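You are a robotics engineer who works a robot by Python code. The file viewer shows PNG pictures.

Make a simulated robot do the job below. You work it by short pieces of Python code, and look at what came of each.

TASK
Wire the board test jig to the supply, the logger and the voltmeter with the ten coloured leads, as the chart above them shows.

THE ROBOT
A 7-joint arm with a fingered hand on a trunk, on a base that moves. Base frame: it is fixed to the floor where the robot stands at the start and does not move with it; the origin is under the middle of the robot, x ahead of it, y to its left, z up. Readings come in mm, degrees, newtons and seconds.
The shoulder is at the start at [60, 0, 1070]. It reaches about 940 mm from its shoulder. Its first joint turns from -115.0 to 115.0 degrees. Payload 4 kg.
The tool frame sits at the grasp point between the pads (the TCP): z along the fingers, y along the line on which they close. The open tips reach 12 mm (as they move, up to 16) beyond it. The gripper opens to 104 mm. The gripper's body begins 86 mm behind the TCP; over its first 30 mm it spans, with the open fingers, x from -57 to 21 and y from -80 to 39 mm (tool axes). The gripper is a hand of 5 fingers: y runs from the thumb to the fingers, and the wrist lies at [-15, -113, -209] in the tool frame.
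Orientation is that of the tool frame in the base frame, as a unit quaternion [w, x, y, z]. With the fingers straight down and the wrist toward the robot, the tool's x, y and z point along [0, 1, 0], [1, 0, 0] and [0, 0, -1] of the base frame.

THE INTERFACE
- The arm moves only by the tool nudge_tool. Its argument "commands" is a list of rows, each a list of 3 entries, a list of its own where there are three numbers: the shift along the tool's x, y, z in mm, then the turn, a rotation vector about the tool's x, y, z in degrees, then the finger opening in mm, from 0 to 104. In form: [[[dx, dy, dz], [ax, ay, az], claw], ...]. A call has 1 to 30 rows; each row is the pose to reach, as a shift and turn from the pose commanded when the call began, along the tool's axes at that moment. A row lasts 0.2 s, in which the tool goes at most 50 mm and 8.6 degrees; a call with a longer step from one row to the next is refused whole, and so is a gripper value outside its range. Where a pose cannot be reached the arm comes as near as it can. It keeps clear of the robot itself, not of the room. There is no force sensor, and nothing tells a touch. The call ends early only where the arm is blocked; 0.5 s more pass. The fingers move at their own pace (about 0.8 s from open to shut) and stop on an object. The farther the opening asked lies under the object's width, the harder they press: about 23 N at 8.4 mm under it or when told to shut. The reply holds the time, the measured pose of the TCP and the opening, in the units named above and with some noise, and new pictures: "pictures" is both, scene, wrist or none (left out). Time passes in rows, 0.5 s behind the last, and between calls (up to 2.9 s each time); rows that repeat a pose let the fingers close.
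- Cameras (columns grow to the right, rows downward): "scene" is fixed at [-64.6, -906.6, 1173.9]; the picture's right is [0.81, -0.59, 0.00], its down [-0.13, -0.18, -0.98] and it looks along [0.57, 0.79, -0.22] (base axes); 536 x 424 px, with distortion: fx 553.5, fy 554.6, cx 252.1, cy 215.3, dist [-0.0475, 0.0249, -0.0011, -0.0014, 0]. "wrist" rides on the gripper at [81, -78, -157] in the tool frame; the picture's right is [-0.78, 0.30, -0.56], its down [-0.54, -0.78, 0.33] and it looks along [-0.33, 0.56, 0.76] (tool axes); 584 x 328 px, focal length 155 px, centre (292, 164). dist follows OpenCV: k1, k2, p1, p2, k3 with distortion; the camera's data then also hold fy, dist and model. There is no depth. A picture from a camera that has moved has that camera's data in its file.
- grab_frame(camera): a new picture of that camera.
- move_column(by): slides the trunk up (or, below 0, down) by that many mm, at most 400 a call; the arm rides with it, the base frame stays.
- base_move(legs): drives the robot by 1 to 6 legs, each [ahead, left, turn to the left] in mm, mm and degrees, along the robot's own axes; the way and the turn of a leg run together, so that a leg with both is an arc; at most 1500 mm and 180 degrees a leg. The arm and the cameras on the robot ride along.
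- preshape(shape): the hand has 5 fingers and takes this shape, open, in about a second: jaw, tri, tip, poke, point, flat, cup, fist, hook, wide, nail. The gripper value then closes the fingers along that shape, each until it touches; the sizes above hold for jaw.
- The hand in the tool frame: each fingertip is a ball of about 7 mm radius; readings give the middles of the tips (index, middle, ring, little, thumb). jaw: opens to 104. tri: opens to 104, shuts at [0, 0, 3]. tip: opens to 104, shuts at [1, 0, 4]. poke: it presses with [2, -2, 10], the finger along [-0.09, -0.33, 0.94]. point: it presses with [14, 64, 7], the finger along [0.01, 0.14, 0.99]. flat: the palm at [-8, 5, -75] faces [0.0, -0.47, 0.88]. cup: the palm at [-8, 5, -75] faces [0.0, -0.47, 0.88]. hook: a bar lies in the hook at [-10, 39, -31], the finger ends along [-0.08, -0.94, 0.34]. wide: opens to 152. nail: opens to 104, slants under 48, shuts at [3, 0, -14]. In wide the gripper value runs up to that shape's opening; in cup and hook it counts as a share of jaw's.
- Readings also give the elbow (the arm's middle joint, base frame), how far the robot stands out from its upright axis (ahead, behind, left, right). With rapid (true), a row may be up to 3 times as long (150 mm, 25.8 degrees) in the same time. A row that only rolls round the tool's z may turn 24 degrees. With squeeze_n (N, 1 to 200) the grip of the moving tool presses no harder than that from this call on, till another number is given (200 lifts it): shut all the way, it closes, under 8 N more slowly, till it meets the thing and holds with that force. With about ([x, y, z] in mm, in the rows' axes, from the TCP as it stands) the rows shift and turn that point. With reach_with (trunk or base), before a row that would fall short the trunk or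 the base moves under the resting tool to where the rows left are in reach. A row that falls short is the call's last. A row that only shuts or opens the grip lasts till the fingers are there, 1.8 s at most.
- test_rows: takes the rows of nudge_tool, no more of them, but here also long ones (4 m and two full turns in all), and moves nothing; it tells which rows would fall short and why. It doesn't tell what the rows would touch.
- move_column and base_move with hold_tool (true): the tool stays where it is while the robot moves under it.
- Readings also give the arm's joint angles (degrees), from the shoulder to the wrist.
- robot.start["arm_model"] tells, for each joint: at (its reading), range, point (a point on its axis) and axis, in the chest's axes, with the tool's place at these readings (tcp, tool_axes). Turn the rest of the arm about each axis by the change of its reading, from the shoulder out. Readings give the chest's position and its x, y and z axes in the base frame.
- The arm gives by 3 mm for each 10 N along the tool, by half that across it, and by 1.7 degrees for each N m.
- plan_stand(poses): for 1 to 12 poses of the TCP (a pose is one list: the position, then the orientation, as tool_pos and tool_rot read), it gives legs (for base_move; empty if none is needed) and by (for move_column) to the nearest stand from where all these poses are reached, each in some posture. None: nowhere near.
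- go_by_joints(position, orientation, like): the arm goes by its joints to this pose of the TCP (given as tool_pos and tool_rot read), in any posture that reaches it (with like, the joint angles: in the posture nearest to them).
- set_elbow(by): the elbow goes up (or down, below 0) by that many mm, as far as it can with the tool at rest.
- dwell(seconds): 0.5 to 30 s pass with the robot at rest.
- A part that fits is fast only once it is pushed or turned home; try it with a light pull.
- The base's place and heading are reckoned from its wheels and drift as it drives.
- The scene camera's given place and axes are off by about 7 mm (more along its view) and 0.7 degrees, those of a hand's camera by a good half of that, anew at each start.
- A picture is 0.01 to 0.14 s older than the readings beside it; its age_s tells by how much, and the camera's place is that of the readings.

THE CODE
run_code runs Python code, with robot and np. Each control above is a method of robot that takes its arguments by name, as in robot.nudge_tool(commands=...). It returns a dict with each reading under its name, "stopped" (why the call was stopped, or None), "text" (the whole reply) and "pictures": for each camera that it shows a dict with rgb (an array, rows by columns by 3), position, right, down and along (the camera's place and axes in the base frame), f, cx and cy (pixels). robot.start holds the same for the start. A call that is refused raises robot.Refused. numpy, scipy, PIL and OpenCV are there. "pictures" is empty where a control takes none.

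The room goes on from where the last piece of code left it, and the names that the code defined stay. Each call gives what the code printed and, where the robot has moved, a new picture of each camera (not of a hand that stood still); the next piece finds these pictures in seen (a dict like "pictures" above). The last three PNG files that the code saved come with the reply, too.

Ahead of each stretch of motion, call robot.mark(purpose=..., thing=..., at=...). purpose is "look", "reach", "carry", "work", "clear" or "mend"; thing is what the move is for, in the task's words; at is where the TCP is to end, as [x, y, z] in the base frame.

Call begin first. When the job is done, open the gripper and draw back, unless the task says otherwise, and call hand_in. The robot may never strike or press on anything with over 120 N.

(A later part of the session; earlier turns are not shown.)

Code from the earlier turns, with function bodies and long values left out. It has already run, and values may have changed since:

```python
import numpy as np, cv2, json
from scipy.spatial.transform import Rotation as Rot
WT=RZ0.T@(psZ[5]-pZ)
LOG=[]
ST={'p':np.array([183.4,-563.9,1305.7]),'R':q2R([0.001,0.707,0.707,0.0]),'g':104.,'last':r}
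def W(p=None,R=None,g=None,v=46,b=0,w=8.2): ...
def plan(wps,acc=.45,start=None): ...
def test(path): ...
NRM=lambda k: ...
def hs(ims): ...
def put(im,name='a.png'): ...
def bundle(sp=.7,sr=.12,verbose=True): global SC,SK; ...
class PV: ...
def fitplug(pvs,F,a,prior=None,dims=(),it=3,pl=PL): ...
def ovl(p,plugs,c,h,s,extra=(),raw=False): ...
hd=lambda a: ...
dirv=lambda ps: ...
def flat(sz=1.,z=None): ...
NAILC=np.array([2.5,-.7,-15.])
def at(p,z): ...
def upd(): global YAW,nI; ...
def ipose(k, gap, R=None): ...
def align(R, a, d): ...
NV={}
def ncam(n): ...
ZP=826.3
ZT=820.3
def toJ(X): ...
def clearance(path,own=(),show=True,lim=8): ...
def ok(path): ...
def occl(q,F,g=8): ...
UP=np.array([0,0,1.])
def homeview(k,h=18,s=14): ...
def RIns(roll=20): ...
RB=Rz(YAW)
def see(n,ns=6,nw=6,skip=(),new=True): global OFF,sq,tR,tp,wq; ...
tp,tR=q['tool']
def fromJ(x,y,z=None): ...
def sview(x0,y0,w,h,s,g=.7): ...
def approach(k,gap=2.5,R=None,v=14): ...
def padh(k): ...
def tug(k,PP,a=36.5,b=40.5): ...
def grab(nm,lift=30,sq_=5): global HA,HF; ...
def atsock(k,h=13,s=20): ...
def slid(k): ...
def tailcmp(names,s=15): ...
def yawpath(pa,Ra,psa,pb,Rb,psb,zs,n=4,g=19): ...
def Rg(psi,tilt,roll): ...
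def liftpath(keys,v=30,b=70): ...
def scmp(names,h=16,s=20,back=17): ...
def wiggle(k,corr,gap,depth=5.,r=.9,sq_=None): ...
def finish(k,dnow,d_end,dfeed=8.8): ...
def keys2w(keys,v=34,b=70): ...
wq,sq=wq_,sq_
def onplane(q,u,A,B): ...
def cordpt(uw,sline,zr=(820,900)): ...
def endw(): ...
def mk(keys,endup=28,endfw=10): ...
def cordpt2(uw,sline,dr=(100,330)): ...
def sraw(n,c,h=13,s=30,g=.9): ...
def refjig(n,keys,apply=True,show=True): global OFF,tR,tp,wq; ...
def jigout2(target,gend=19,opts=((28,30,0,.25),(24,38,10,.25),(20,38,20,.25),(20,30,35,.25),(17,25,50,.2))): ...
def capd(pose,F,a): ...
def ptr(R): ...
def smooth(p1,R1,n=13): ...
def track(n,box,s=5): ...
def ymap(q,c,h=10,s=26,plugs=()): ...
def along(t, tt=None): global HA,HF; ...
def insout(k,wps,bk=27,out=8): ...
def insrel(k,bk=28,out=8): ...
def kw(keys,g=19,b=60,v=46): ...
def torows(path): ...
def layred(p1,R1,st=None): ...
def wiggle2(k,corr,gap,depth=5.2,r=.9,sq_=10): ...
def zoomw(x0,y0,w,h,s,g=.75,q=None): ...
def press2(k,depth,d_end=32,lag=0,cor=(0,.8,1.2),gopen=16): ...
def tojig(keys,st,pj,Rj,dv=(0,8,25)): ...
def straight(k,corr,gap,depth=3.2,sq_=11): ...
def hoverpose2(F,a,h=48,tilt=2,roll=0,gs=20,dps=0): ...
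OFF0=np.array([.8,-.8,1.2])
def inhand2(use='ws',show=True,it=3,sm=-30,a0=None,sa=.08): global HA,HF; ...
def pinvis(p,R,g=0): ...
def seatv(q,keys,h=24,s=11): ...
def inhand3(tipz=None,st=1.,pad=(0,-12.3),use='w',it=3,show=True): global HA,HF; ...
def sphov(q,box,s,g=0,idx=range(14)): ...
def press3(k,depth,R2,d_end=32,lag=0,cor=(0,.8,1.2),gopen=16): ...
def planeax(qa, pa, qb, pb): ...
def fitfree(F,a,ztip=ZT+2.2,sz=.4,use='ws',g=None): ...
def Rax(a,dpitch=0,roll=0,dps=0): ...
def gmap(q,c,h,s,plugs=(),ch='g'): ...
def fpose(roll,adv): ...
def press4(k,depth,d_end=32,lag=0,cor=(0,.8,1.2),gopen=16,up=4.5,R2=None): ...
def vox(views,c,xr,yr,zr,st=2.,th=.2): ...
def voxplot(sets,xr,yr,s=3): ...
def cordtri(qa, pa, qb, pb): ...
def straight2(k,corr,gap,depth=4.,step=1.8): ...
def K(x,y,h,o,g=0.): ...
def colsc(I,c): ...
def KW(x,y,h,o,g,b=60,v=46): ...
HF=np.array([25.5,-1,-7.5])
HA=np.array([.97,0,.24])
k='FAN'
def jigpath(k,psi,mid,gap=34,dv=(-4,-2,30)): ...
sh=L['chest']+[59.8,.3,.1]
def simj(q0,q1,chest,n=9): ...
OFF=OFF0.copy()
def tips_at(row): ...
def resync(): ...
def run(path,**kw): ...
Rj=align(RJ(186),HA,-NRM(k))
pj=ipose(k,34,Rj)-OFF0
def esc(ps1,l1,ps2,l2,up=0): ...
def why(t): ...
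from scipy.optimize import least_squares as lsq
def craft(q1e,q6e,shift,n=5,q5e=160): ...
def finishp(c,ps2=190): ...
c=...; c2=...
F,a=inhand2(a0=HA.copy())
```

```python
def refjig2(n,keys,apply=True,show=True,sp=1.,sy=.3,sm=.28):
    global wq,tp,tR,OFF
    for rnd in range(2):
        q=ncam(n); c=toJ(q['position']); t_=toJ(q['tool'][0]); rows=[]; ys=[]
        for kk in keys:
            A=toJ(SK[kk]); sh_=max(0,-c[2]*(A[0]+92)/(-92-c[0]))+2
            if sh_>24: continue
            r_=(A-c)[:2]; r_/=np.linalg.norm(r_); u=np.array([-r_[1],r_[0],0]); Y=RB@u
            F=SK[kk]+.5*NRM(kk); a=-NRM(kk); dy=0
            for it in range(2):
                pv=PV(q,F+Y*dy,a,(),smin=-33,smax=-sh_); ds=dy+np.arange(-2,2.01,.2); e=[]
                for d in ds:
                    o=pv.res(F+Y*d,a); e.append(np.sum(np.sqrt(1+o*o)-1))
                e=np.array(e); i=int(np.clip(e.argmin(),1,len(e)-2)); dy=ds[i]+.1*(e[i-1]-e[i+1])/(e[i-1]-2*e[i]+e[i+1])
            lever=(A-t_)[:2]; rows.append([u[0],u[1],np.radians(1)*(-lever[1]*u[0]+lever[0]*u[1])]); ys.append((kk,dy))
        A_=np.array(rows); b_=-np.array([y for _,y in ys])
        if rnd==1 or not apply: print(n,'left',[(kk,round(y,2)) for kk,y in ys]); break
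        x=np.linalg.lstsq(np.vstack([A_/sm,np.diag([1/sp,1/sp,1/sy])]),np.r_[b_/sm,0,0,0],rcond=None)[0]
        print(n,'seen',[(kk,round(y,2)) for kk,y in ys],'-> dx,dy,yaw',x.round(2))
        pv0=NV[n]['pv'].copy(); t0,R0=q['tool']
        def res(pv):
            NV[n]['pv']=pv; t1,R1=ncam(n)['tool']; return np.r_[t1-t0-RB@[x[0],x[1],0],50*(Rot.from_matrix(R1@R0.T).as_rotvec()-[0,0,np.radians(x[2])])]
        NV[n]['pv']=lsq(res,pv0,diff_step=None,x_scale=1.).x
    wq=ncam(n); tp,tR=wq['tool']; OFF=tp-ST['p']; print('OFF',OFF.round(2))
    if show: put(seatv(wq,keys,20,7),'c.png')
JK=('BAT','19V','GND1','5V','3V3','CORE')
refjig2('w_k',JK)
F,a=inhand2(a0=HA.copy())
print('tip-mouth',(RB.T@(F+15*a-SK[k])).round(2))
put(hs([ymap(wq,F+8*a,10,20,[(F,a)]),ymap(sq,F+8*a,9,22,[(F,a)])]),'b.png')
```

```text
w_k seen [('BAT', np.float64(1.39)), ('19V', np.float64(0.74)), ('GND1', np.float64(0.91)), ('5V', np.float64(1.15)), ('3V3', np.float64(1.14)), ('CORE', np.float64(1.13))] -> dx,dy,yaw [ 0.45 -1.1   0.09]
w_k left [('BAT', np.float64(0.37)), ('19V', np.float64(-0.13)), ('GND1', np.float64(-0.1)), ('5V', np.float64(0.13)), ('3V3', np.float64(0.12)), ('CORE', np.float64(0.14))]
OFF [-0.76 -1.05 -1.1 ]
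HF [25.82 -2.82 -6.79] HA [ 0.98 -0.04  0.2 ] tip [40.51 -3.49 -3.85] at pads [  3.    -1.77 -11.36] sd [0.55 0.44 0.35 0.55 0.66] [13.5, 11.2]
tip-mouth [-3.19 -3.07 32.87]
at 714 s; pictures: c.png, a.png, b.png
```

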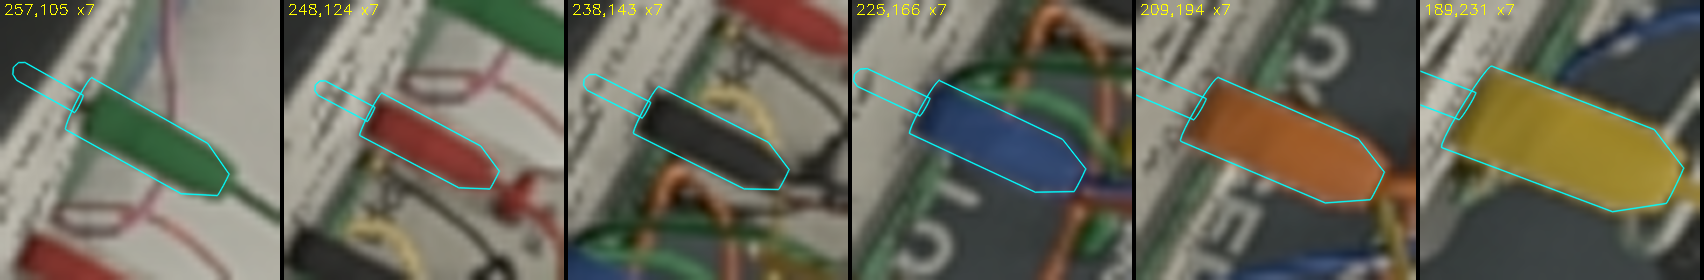

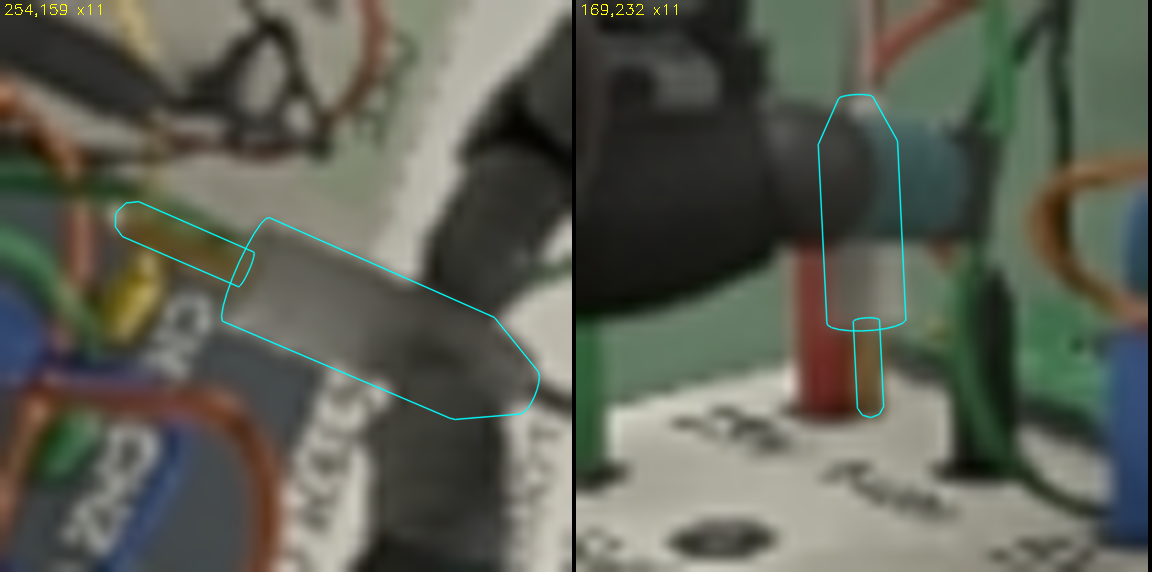

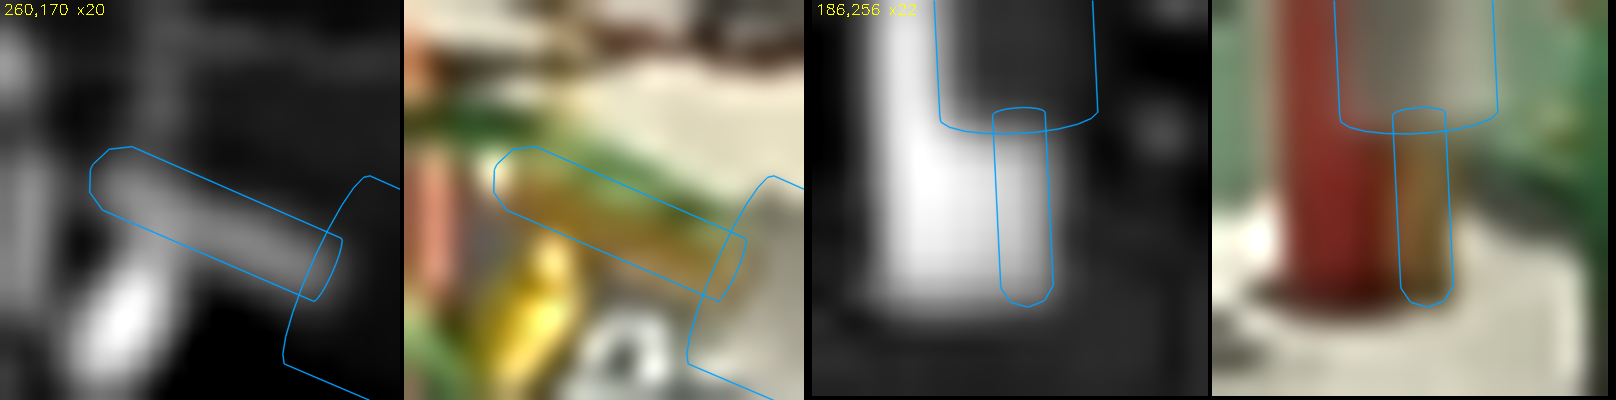

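```python
HF=HF+np.array([0,-.45,-.3])
R=align(ST['R'],HA,-NRM(k))
robot.mark(purpose='carry',thing='white plug to FAN',at=[float(v) for v in ipose(k,2.5,R)-OFF])
approach(k,2.5)
see('w_a',10,8); refjig2('w_a',JK); atsock(k)
F=tp+tR@HF; a=tR@HA
put(hs([sraw('w_a',SK[k]+8*NRM(k),12,25),ymap(wq,F+4*a,10,20,[(F,a)])]),'b.png')
```

```text
4 rows; near: {}
t=714.8 cmd=[ 389.2 -122.4  889.4] d=[-1.4  1.8  1.5] dr=[-0.1  0.1  0.3] gw=6.7 idx=[  4.2   9.4 -13.6] th=[  1.8 -12.7 -15. ] q=[ 76  99  17 109  68  55  81] ch=1290.2 
w_a OFF [-2.8  0.7 -0.6] dR [-0.1  0.1  0.4] nsock 0 vents []
w_a seen [('BAT', np.float64(2.5)), ('19V', np.float64(1.56)), ('GND1', np.float64(1.6)), ('5V', np.float64(1.83)), ('3V3', np.float64(1.38)), ('CORE', np.float64(1.34))] -> dx,dy,yaw [ 1.5  -1.3   0.05]
w_a left [('BAT', np.float64(0.54)), ('19V', np.float64(-0.06)), ('GND1', np.float64(0.03)), ('5V', np.float64(0.23)), ('3V3', np.float64(-0.02)), ('CORE', np.float64(0.16))]
OFF [-1.15 -0.4  -0.64]
tip-mouth [-0.35  0.51  2.98]
mouth px [275. 364.] tip px [268. 330.]
at 715 s; pictures: scene, wrist, c.png, a.png, b.png
```

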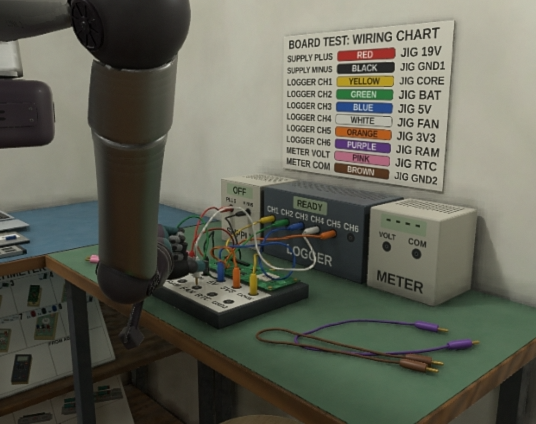

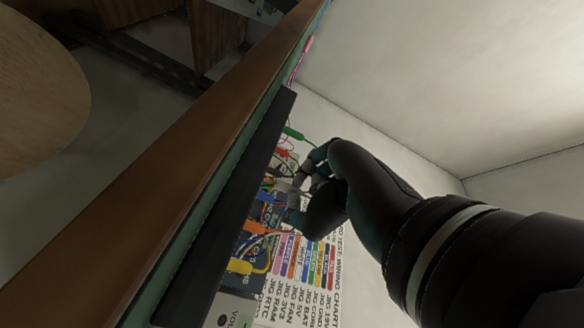

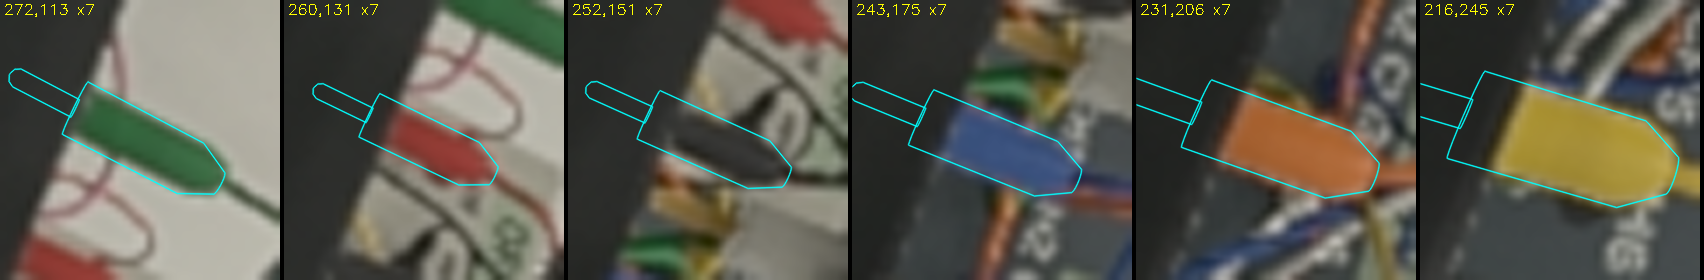

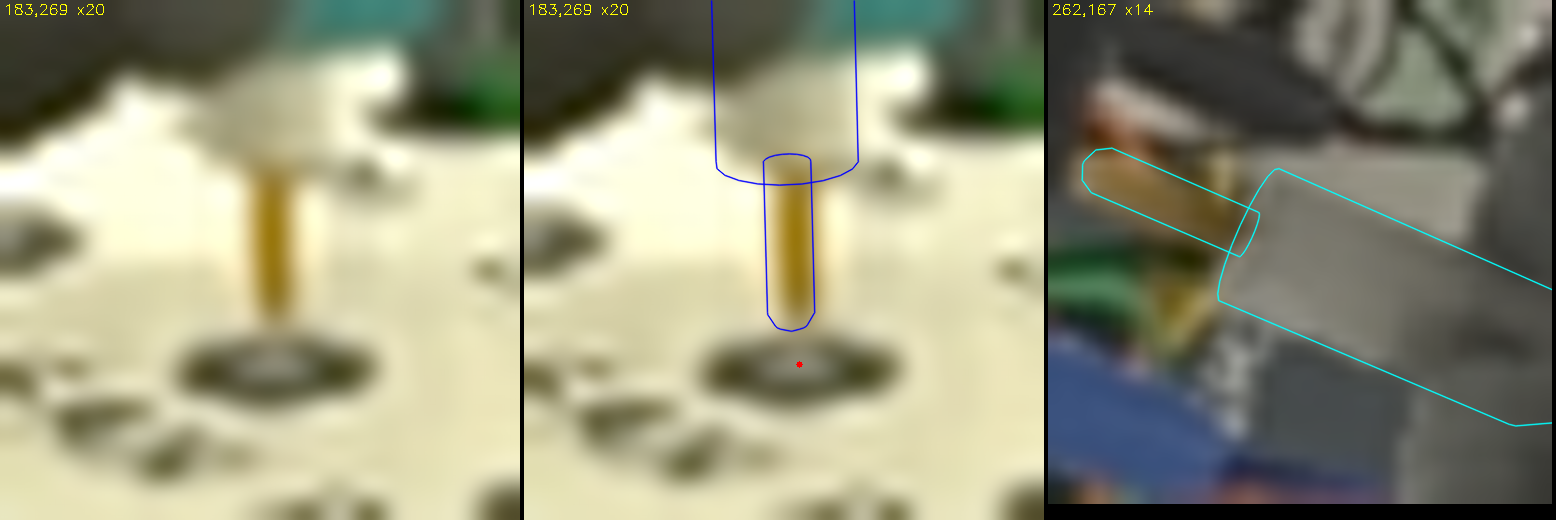

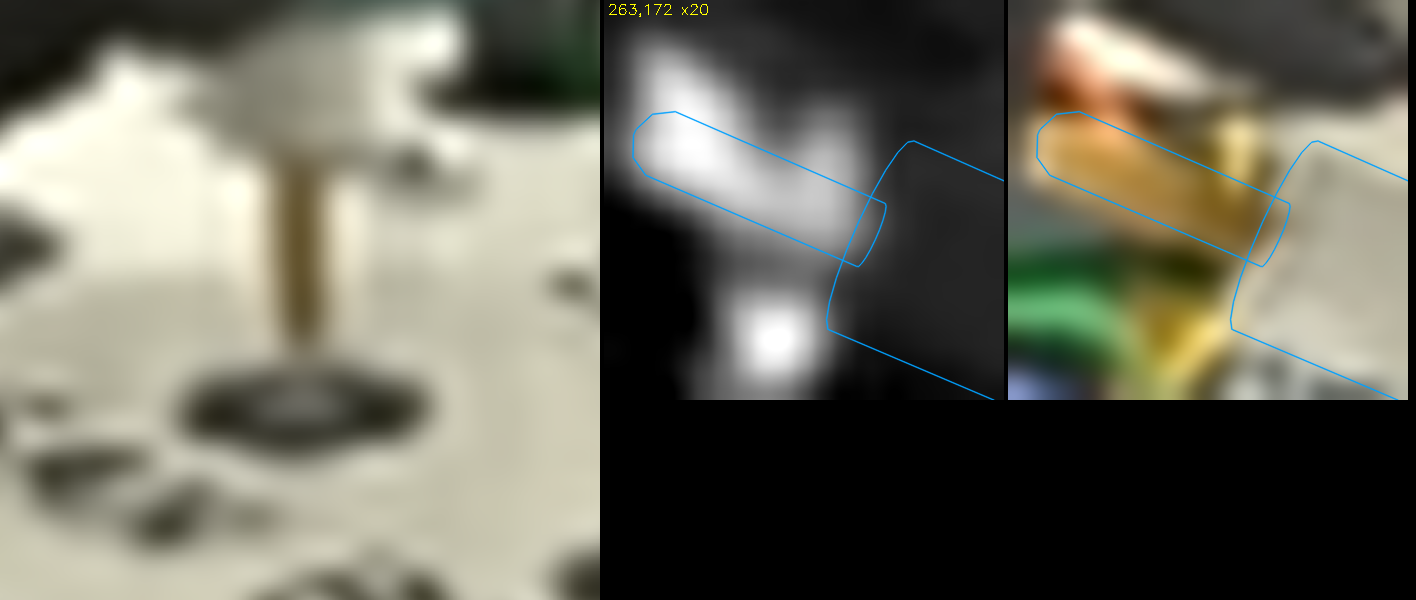

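```python
straight2(k,(0,0,0),3.0,4.0)
see('w_i',8,6); refjig2('w_i',JK,show=False); atsock(k)
put(hs([sraw(n,SK[k]+10*NRM(k),12,22) for n in ('w_a','w_i')]),'b.png')
```

```text
t=716.0 cmd=[ 389.2 -122.4  882.4] d=[-0.6 -0.5  1.5] dr=[-0.1  0.1  0.3] gw=6.7 idx=[  4.2   9.4 -13.6] th=[  1.8 -12.7 -15. ] q=[ 76 100  17 108  68  55  81] ch=1290.2 
w_i OFF [-1.4 -0.1 -0.4] dR [0.  0.2 0.5] nsock 0 vents []
w_i seen [('BAT', np.float64(1.15)), ('19V', np.float64(1.18)), ('GND1', np.float64(0.75)), ('5V', np.float64(0.59)), ('3V3', np.float64(0.72)), ('CORE', np.float64(0.51))] -> dx,dy,yaw [ 0.83 -0.4  -0.15]
w_i left [('BAT', np.float64(0.16)), ('19V', np.float64(0.13)), ('GND1', np.float64(-0.1)), ('5V', np.float64(-0.09)), ('3V3', np.float64(0.16)), ('CORE', np.float64(0.02))]
OFF [-0.51 -0.43 -0.37]
tip-mouth [ 0.21  0.53 -3.74]
mouth px [275. 364.] tip px [275. 404.]
at 716 s; pictures: scene, wrist, a.png, b.png
```

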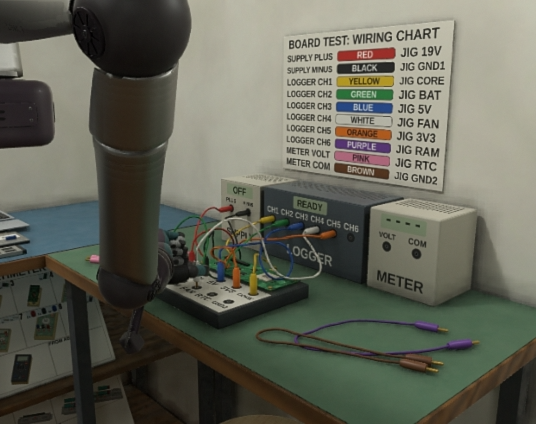

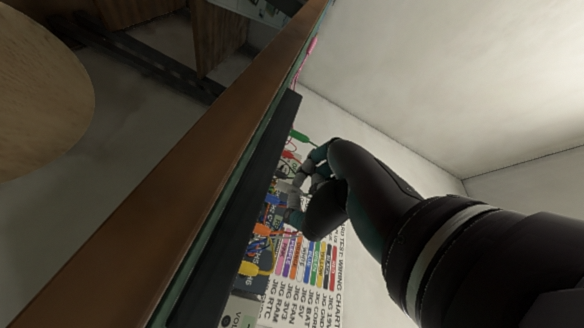

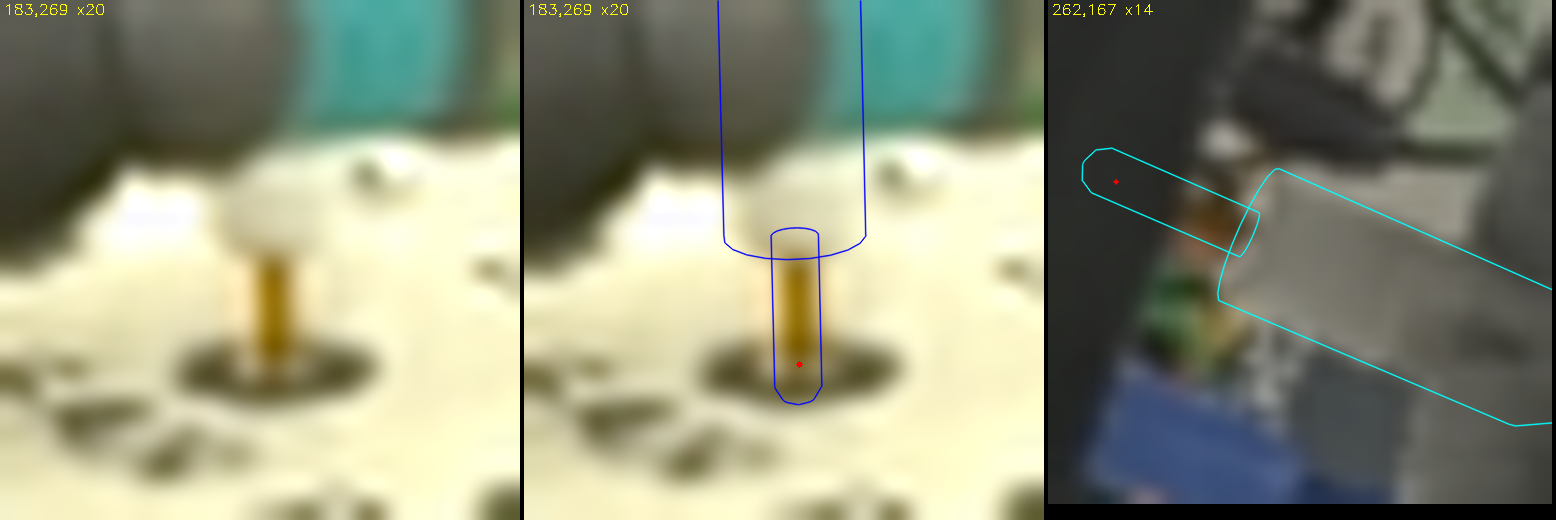

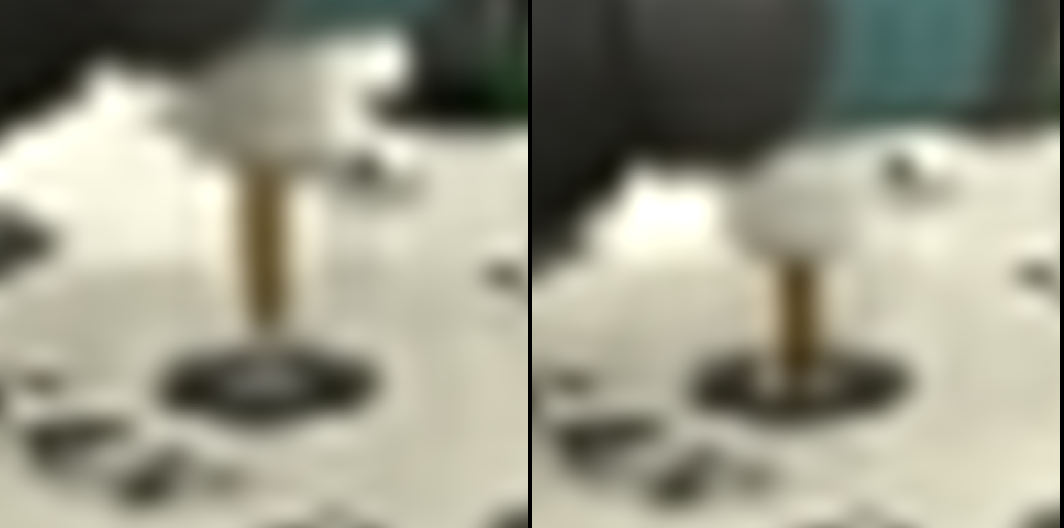

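```python
p=ST['p']; R=ST['R']
run([(p-UP*2.8,R,0.),(p-UP*5.5,R,0.)])
see('w_d2',4,4); dep=-(tp+tR@(HF+15*HA)-SK[k])[2]+.7; print('depth',dep,'OFF',OFF)
put(hs([sraw(n,SK[k]+10*NRM(k),12,22) for n in ('w_i','w_d2')]),'b.png')
assert dep>7.8
PP=press2(k,min(dep,9.2),30.5,lag=.4,cor=(0,0,0))
see('w_pr',6,3)
put(hs([homeview(k),sraw('w_pr',SK[k]+12*NRM(k),14,18)]),'a.png')
```

```text
t=717.1 cmd=[ 389.2 -122.4  876.9] d=[-0.4  0.5  2.1] dr=[-0.1  0.1  0.3] gw=6.1 idx=[  4.2   9.4 -13.6] th=[  1.  -13.3 -15. ] q=[ 76 100  17 107  67  55  81] ch=1290.2 
w_d2 OFF [-1.5  0.8  0.5] dR [-0.1  0.1  0.5] nsock 0 vents []
depth 8.347459695380575 OFF [-1.52  0.8   0.53]
t=721.4 cmd=[ 392.6 -123.5  877.1] d=[-0.1  1.9  5.5] dr=[0.2 0.1 0.2] gw=0.0 idx=[  4.7   0.6 -15.2] th=[  0.2  -5.2 -16.6] q=[ 76 100  17 107  68  55  82] ch=1288.7 
padh 35.8 [ 1.   2.8 36.5]
w_pr OFF [-2.   1.2  3.9] dR [0.1 0.2 0.4] nsock 0 vents []
at 721 s; pictures: scene, wrist, b.png, a.png
```

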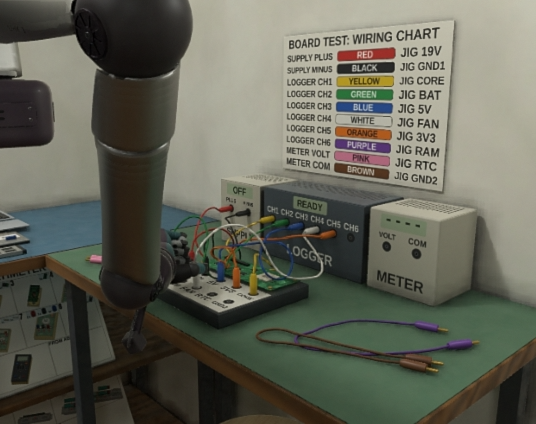

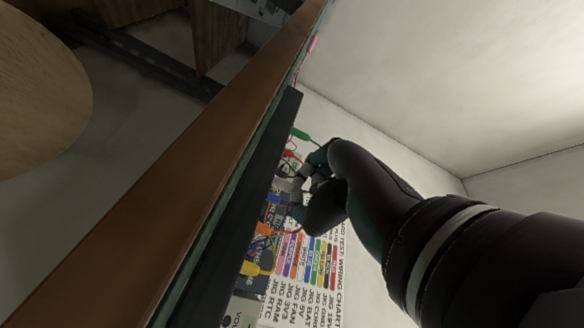

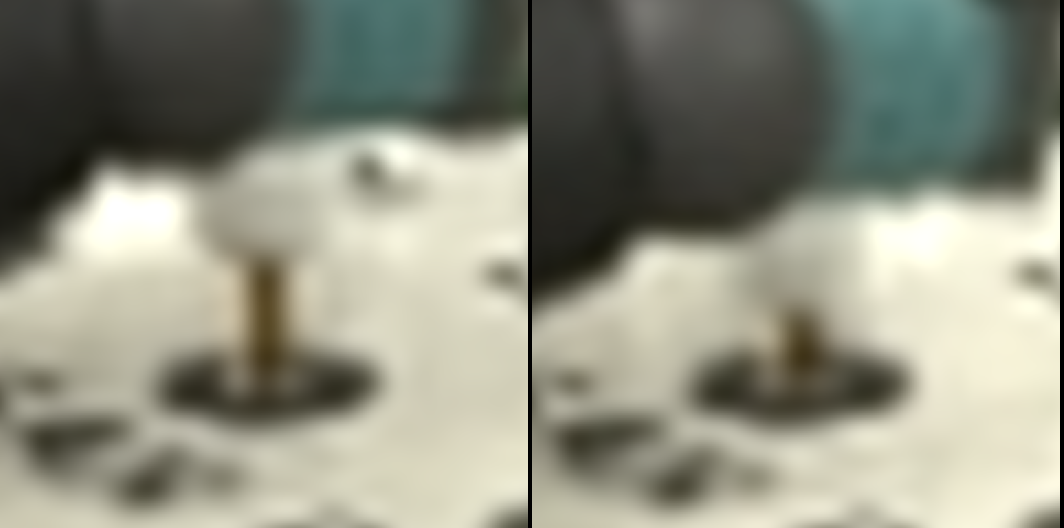

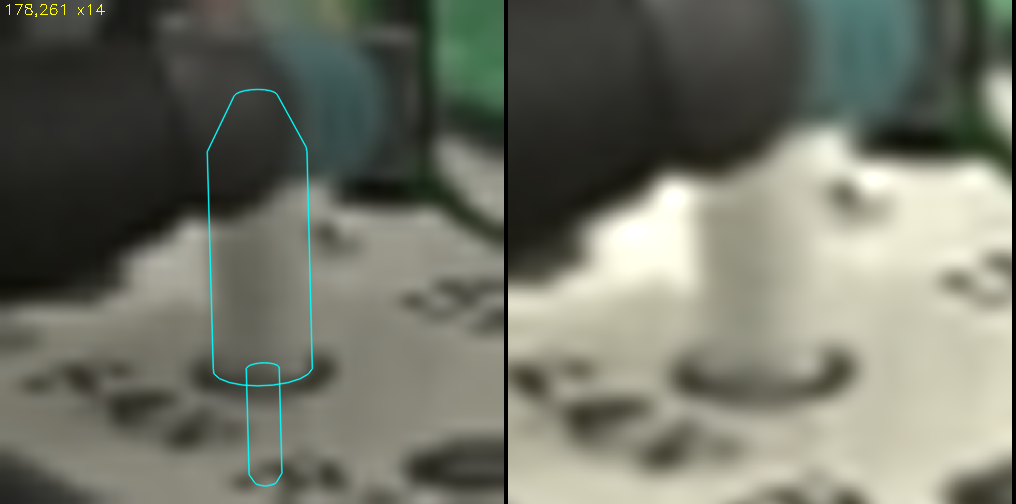

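```python
tug(k,PP,36.5,40.5)
p0=ST['p']; R=ST['R']; zb=R[:,2]*[1,1,0]; zb/=np.linalg.norm(zb); p1=p0-zb*24+UP*6; p2=p1+UP*25+RB@[0,-6,0]
path=[(p0,R,20.)]+plan([W(p1,R,20,v=22,b=8),W(p2,R,20,v=22)],start=dict(p=p0,R=R,g=20.)); ok(path)
robot.mark(purpose='clear',thing='white plug in FAN',at=[float(v) for v in p2])
run(path,squeeze_n=200)
see('w_r2',6,3)
put(hs([homeview(k),sview(160,190,180,130,5)]),'a.png')
OFF=OFF0.copy()
P1,aP1=fromJ(143,-341,ZP),dirv(YAW-75); P2,aP2=fromJ(135,-395,ZP),dirv(YAW-30); out=[]
for F_,a_ in ((P1,aP1),(P2,aP2)):
    qs=[sq,ncam('w_d')] if F_ is P2 else [sq,ncam('g2h')]
    o=fitplug([PV(q,F_,a_,()) for q in qs[:1 if F_ is P2 else 2]],F_,a_,flat(.3,ZP),it=4); out.append(o[:2]); print(toJ(o[0]).round(1),round(hd(o[1]),1),o[4])
(P1,aP1),(P2,aP2)=out
put(ovl(sq,out,(P1+P2)/2-10*aP1,(45,28),10),'b.png')
for nm,(F_,a_) in zip(('P1','P2'),out):
  for tilt,roll in ((2,-3),(6,-3),(6,-10),(0,-12),(6,-16)):
    R=Rg(hd(a_),tilt,roll); p=at(F_-24*a_,ZT+7.6)-R@NAILC-OFF; w=clearance([(p,R,19.)],show=False); print(nm,tilt,roll,w['instr'],w['bench'],round(np.linalg.norm(p+R@WT-sh)))
```

```text
t=722.4 cmd=[ 392.6 -123.5  887.1] d=[-0.7  0.6 -1.2] dr=[-0.   0.2  0.2] gw=0.0 idx=[  6.1   2.8 -13. ] th=[  2.   -5.8 -14.9] q=[ 76  99  17 108  68  55  82] ch=1289.6 
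pads after pull 39.2
t=724.6 cmd=[ 369.3 -132.2  918.1] d=[-1.4  0.6  0.6] dr=[-0.2  0.1  0.2] gw=20.9 idx=[  2.2  17.7 -13.8] th=[  1.4 -18.2 -15. ] q=[ 79  93  15 114  67  56  81] ch=1289.8 
w_r2 OFF [-2.   0.  -0.4] dR [-0.   0.2  0.4] nsock 2 vents []
[ 142.2 -338.3  -19.6] -66.9 [6.7, 7.7]
[ 132.3 -395.7  -19.7] -24.0 [6.7]
P1 2 -3 (-7.3, 0, (-15, -92, -181)) (-2.1, 0, (1, -35, -13)) 718
P1 6 -3 (-7.0, 0, (-15, -92, -181)) (-2.2, 0, (1, -35, -13)) 710
P1 6 -10 (13.9, 0, (-15, -92, -181)) (-3.3, 0, (3, 16, -14)) 689
P1 0 -12 (17.4, 0, (-15, -92, -181)) (-4.0, 0, (3, 16, -14)) 697
P1 6 -16 (31.9, 0, (-15, -92, -181)) (-5.0, 0, (3, 16, -14)) 672
P2 2 -3 (52.8, 0, (-15, -113, -209)) (-2.1, 0, (1, -35, -13)) 662
P2 6 -3 (52.8, 0, (84, -83, -164)) (-2.2, 0, (1, -35, -13)) 650
P2 6 -10 (73.0, 0, (84, -83, -164)) (-3.3, 0, (3, 16, -14)) 647
P2 0 -12 (72.5, 0, (-15, -113, -209)) (-4.0, 0, (3, 16, -14)) 666
P2 6 -16 (90.5, 0, (84, -83, -164)) (-5.0, 0, (3, 16, -14)) 646
at 725 s; pictures: scene, wrist, a.png, b.png
```

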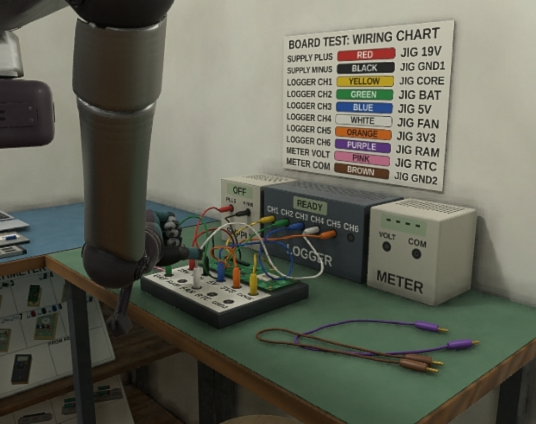

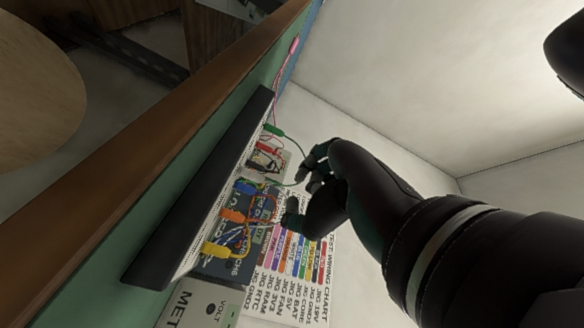

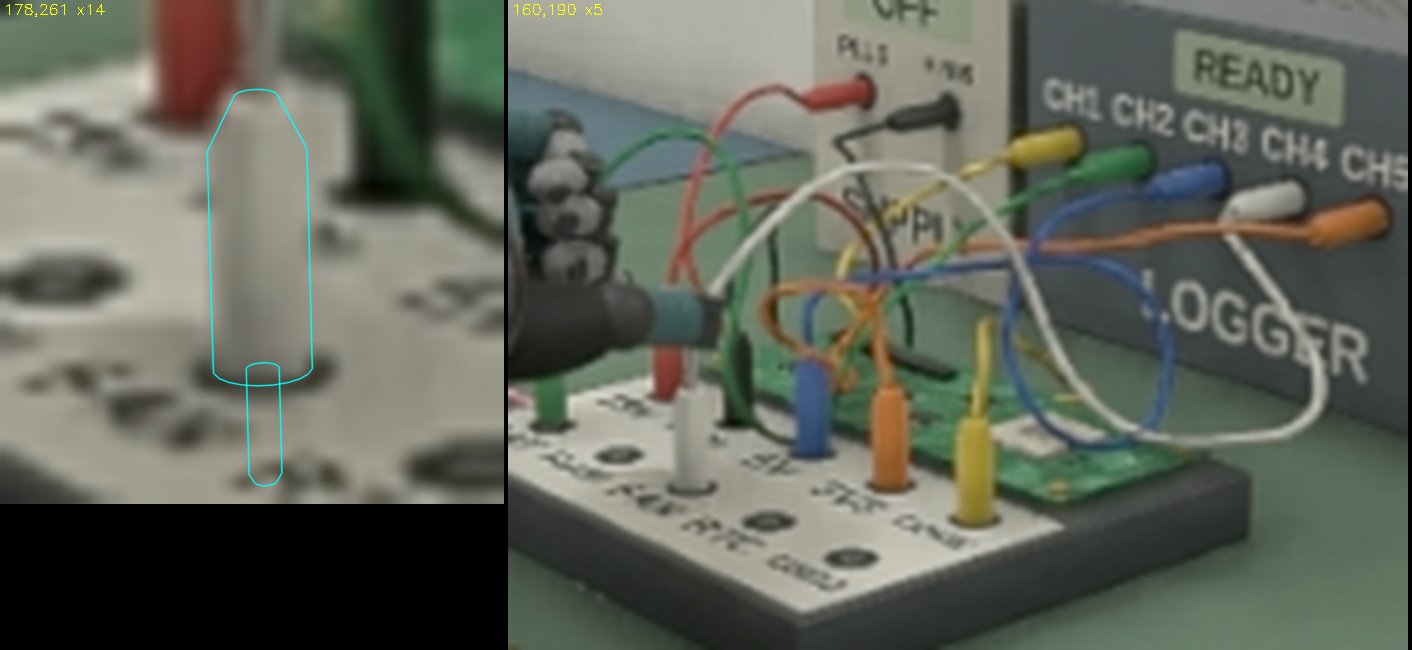

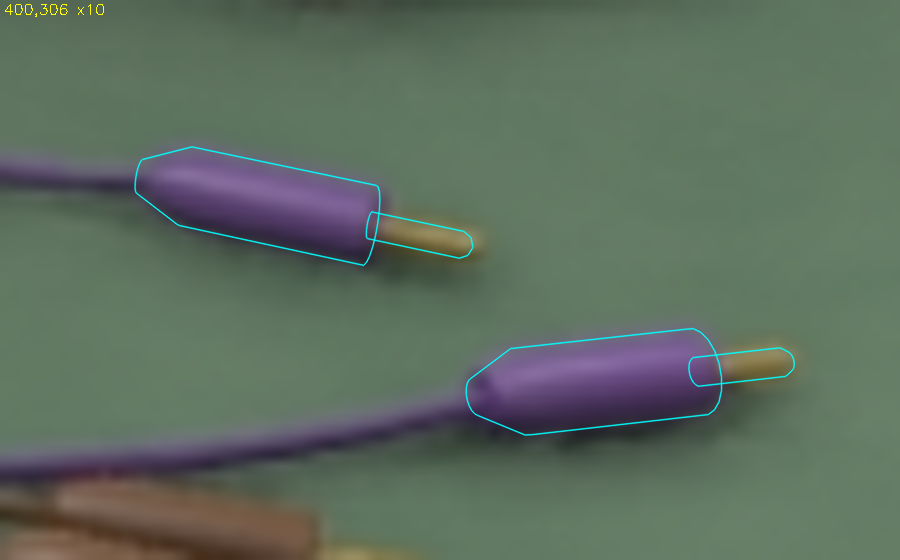

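```python
Rp=Rg(hd(aP1)+2,7,-9); pp=at(P1-23*aP1,ZT+8.6)-Rp@NAILC-OFF; hov=pp+UP*38
print(clearance([(pp,Rp,18.)],show=False)['instr'],np.linalg.norm(pp+Rp@WT-sh))
HF=np.array([26,-1,-9.5]); HA=np.array([.993,0,.12]); Ri=align(RIns(18),HA,-NRM('CH6')); Ri2=align(RIns(-12),HA,-NRM('CH6'))
after=[(pp,Rp,18.),K(120,-290,110,(-45,7,-4)),K(130,-170,170,(-10,7,10)),(ipose('CH6',30,Ri)-OFF0,Ri,0.),(ipose('CH6',-12,Ri2)-OFF0,Ri2,0.)]
C=[]
for m in ([(-80,-70,135,(-165,-62,0)),(-20,-210,160,(-120,-25,-4)),(100,-305,105,(-72,3,-9))],[(-85,-90,125,(-172,-65,0)),(-40,-230,150,(-140,-25,-4)),(90,-310,105,(-80,3,-9))],[(-70,-70,150,(-150,-55,0)),(10,-200,170,(-100,-15,-4)),(110,-305,105,(-68,5,-9))]):
    c=plan([KW(*x,19,b=70) for x in m]+[W(hov,Rp,18,v=24)]); C.append(c); print(len(c),why(test(c)),'|',test(c[::2]+after)[:200]); clearance(c,lim=14)
```

```text
(13.1, 0, (-15, -92, -181)) 687.1800967098362
20 OK | every row is in reach
fingertips at the last pose, as now bent (base frame): [[636.0, -224.0, 901.0], [619.0, -211.0, 936.0], [602.0, -211.0, 944.0], [590.0, -212.0, 949.0], [631.0, -189.0, 910.0]]
20 rows; near: {}
20 OK | every row is in reach
fingertips at the last pose, as now bent (base frame): [[636.0, -224.0, 901.0], [619.0, -211.0, 936.0], [602.0, -211.0, 944.0], [590.0, -212.0, 949.0], [631.0, -189.0, 910.0]]
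20 rows; near: {}
21 OK | every row is in reach
fingertips at the last pose, as now bent (base frame): [[636.0, -224.0, 901.0], [619.0, -211.0, 936.0], [602.0, -211.0, 944.0], [590.0, -212.0, 949.0], [631.0, -189.0, 910.0]]
21 rows; near: {}
at 725 s; pictures: scene, wrist
```

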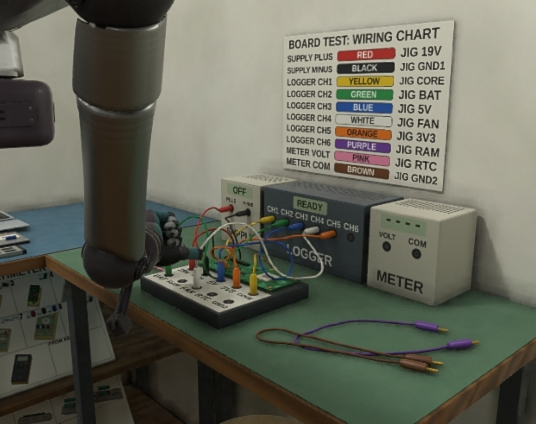

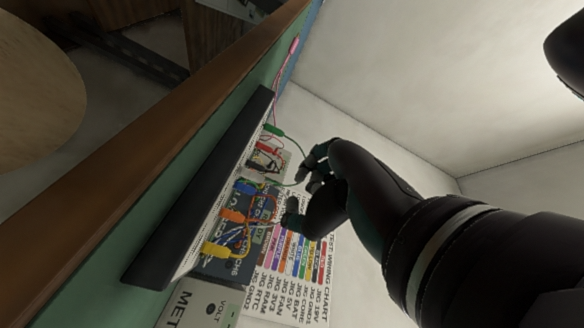

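```python
robot.mark(purpose='reach',thing='purple plug',at=[float(v) for v in pp])
run(C[0])
see('p_h',6,7)
pv=[PV(wq,P1,aP1,occl(wq,P1,18))]
o=fitplug(pv,P1,aP1,flat(.3,ZP),it=3); P1,aP1=o[:2]; print(toJ(P1),hd(aP1),aP1[2],o[3],o[4])
put(hs([ovl(wq,[(P1,aP1)],P1-8*aP1,24,11),ovl(sq,[(P1,aP1)],P1-8*aP1,22,12)]))
```

```text
t=729.1 cmd=[ 595.5 -420.6  850.6] d=[-0.5 -0.3 -0.4] dr=[0.1 0.1 0.1] gw=19.5 idx=[  3.4  16.5 -14.5] th=[  2.1 -16.9 -15.1] q=[ 17  93 -19  33  -5  70 140] ch=1287.8 
p_h OFF [ 0.2 -0.  -0.5] dR [0.  0.3 0.2] nsock 0 vents []
[ 142.57 -339.46  -19.73] -66.3097375777202 -0.0014399719910353718 [0.24 0.25 0.3  0.28 0.24] [6.1]
at 729 s; pictures: scene, wrist, a.png
```

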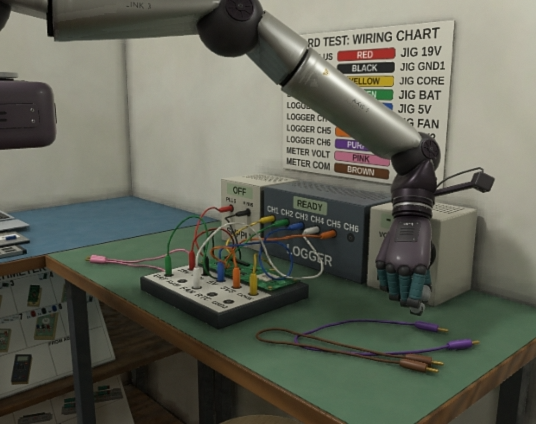

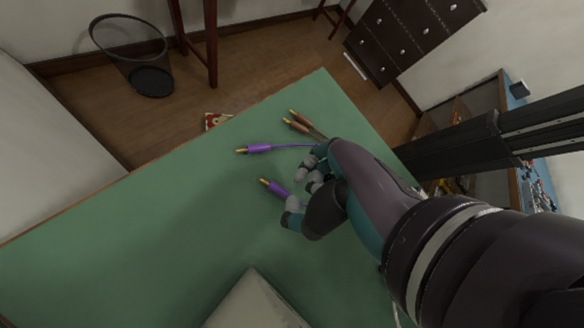

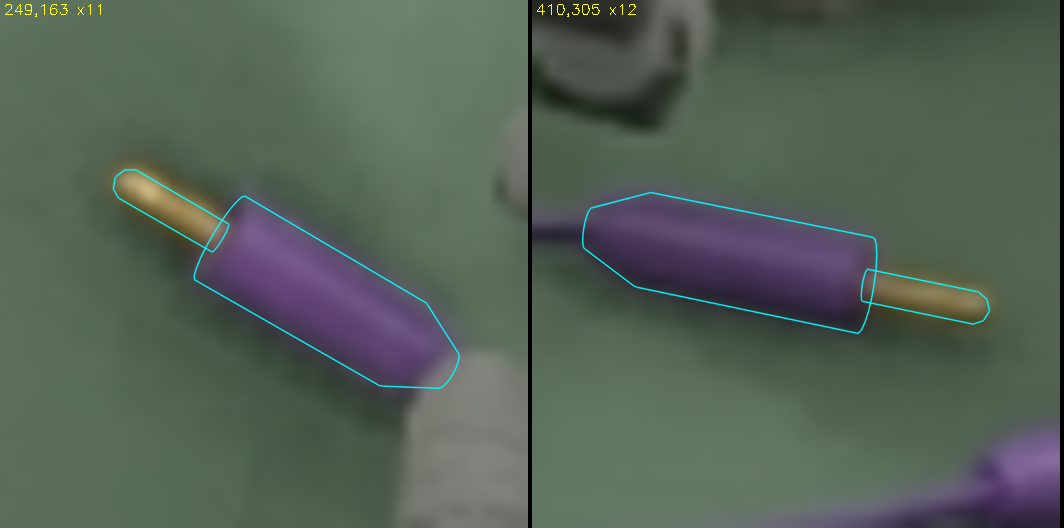

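```python
Rp=Rg(hd(aP1)+2,7,-8); pp=at(P1-23*aP1,ZT+8.0)-Rp@NAILC-OFF
path=plan([W(pp+UP*8,Rp,18,v=14,b=2),W(pp,Rp,18,v=4)]); clearance(path,lim=14); ok(path); run(path)
GSU=23; grab('p_g',lift=30)
HF=np.array([26,-1,-9.5]); HA=np.array([.993,0,.12])
F,a=inhand2(a0=HA.copy())
```

```text
5 rows; near: {'bench': (-2.2, 4, (3, 16, -14)), 'instr': (10.1, 4, (-15, -92, -181))}
t=730.5 cmd=[ 596.1 -422.7  813.6] d=[0.2 0.2 0.9] dr=[-0.3  0.1 -0.1] gw=19.8 idx=[  3.4  16.5 -14.5] th=[  2.1 -16.9 -15.1] q=[ 19 102 -20  21  -6  74 141] ch=1288.2 
t=732.0 cmd=[ 596.1 -422.7  813.6] d=[ 1.3 -1.5  0.2] dr=[-0.3  0.1 -0.1] gw=9.4 idx=[  3.6  10.6 -14.4] th=[  3.2 -11.4 -15.4] q=[ 19 102 -20  21  -6  74 141] ch=1288.1 
t=733.5 cmd=[ 596.1 -422.7  843.6] d=[ 1.6  0.7 -0.8] dr=[-0.1 -0.   0.2] gw=7.3 idx=[  3.3  10.2 -12.2] th=[  1.7 -11.3 -16.4] q=[ 17  96 -20  29  -5  72 140] ch=1288.1 
p_g OFF [ 2.  -0.  -1.1] dR [-0.2  0.1  0.2] nsock 0 vents []
HF [24.8  -0.72 -6.91] HA [ 0.98 -0.02  0.19] tip [39.52 -0.99 -4.01] at pads [  3.    -0.33 -11.2 ] sd [0.18 0.18 0.26 0.3  0.46] [9.1, 6.3]
at 733 s; pictures: scene, wrist, a.png
```

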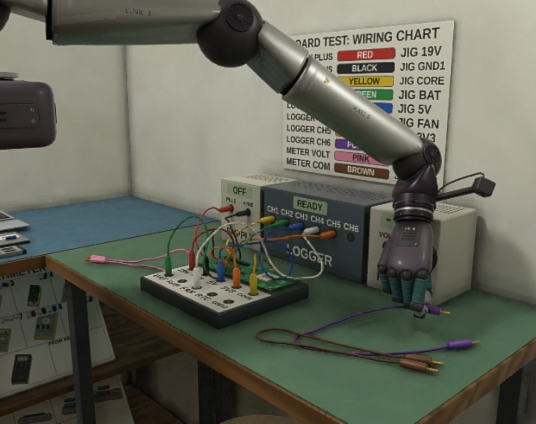

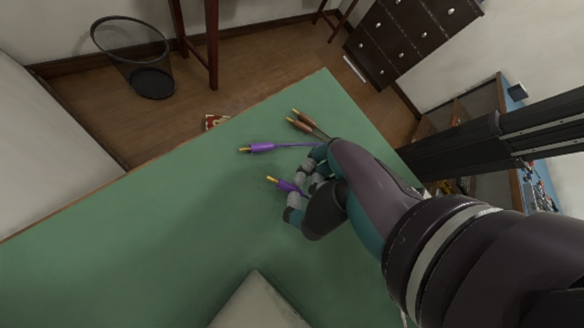

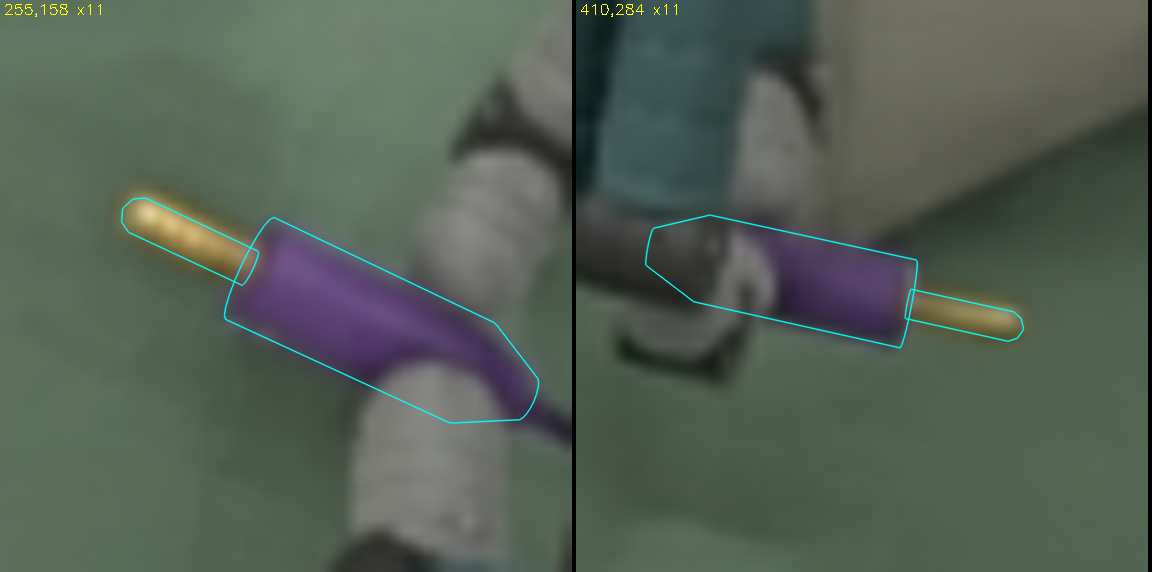

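```python
k='CH6'; OFF=np.array([1.,0,0.])
def inspath(k,mid,roll=19,gap=30):
    Ri=align(RIns(roll),HA,-NRM(k)); pi=ipose(k,gap,Ri)-OFF
    w=[KW(*m,0,b=70,v=36) for m in mid]; w[0]['v']=26; w[0]['b']=40
    return plan(w+[W(pi+UP*40+NRM(k)*6,Ri,0,v=30,b=28),W(pi,Ri,0,v=14)])
path=inspath(k,[(122,-290,115,(-48,8,-5)),(125,-175,175,(-8,10,10))])
R12=align(RIns(-12),HA,-NRM(k)); ok(path+[(ipose(k,-12,R12)-OFF,R12,0.)]); clearance(path,lim=14)
robot.mark(purpose='carry',thing='purple plug to CH6',at=[float(v) for v in path[-1][0]])
run(path,squeeze_n=12)
see('p_i',10,7)
F,a=inhand3(None,3.,pad=(-.5,-11.8))
put(hs([sview(230,190,260,200,3),seatv(wq,['CH5','CH4'],22,10)]),'b.png')
put(hs([ymap(wq,F+8*a,10,20,[(F,a)]),ymap(sq,F+10*a,8,25,[(F,a)])]),'c.png')
```

```text
15 rows; near: {}
t=737.4 cmd=[ 593.1 -214.4  894.2] d=[ 0.9  1.8 -1.6] dr=[ 0.  -0.1  0. ] gw=6.3 idx=[  4.1   9.9 -12.9] th=[  3.  -12.2 -15.7] q=[-35  85 -38  84 -37  30 148] ch=1285.7 
p_i OFF [0.9 2.2 0.1] dR [-0.2 -0.2  0.3] nsock 0 vents [(1, 800, -31, 2.2)]
HF [26.09 -0.96 -7.19] HA [ 0.98 -0.01  0.19] tip [40.81 -1.05 -4.31] at pads [  3.    -0.81 -11.72] sd [0.28 0.89 0.87 0.9  0.86] [7.3]
at 737 s; pictures: scene, wrist, a.png, b.png, c.png
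```

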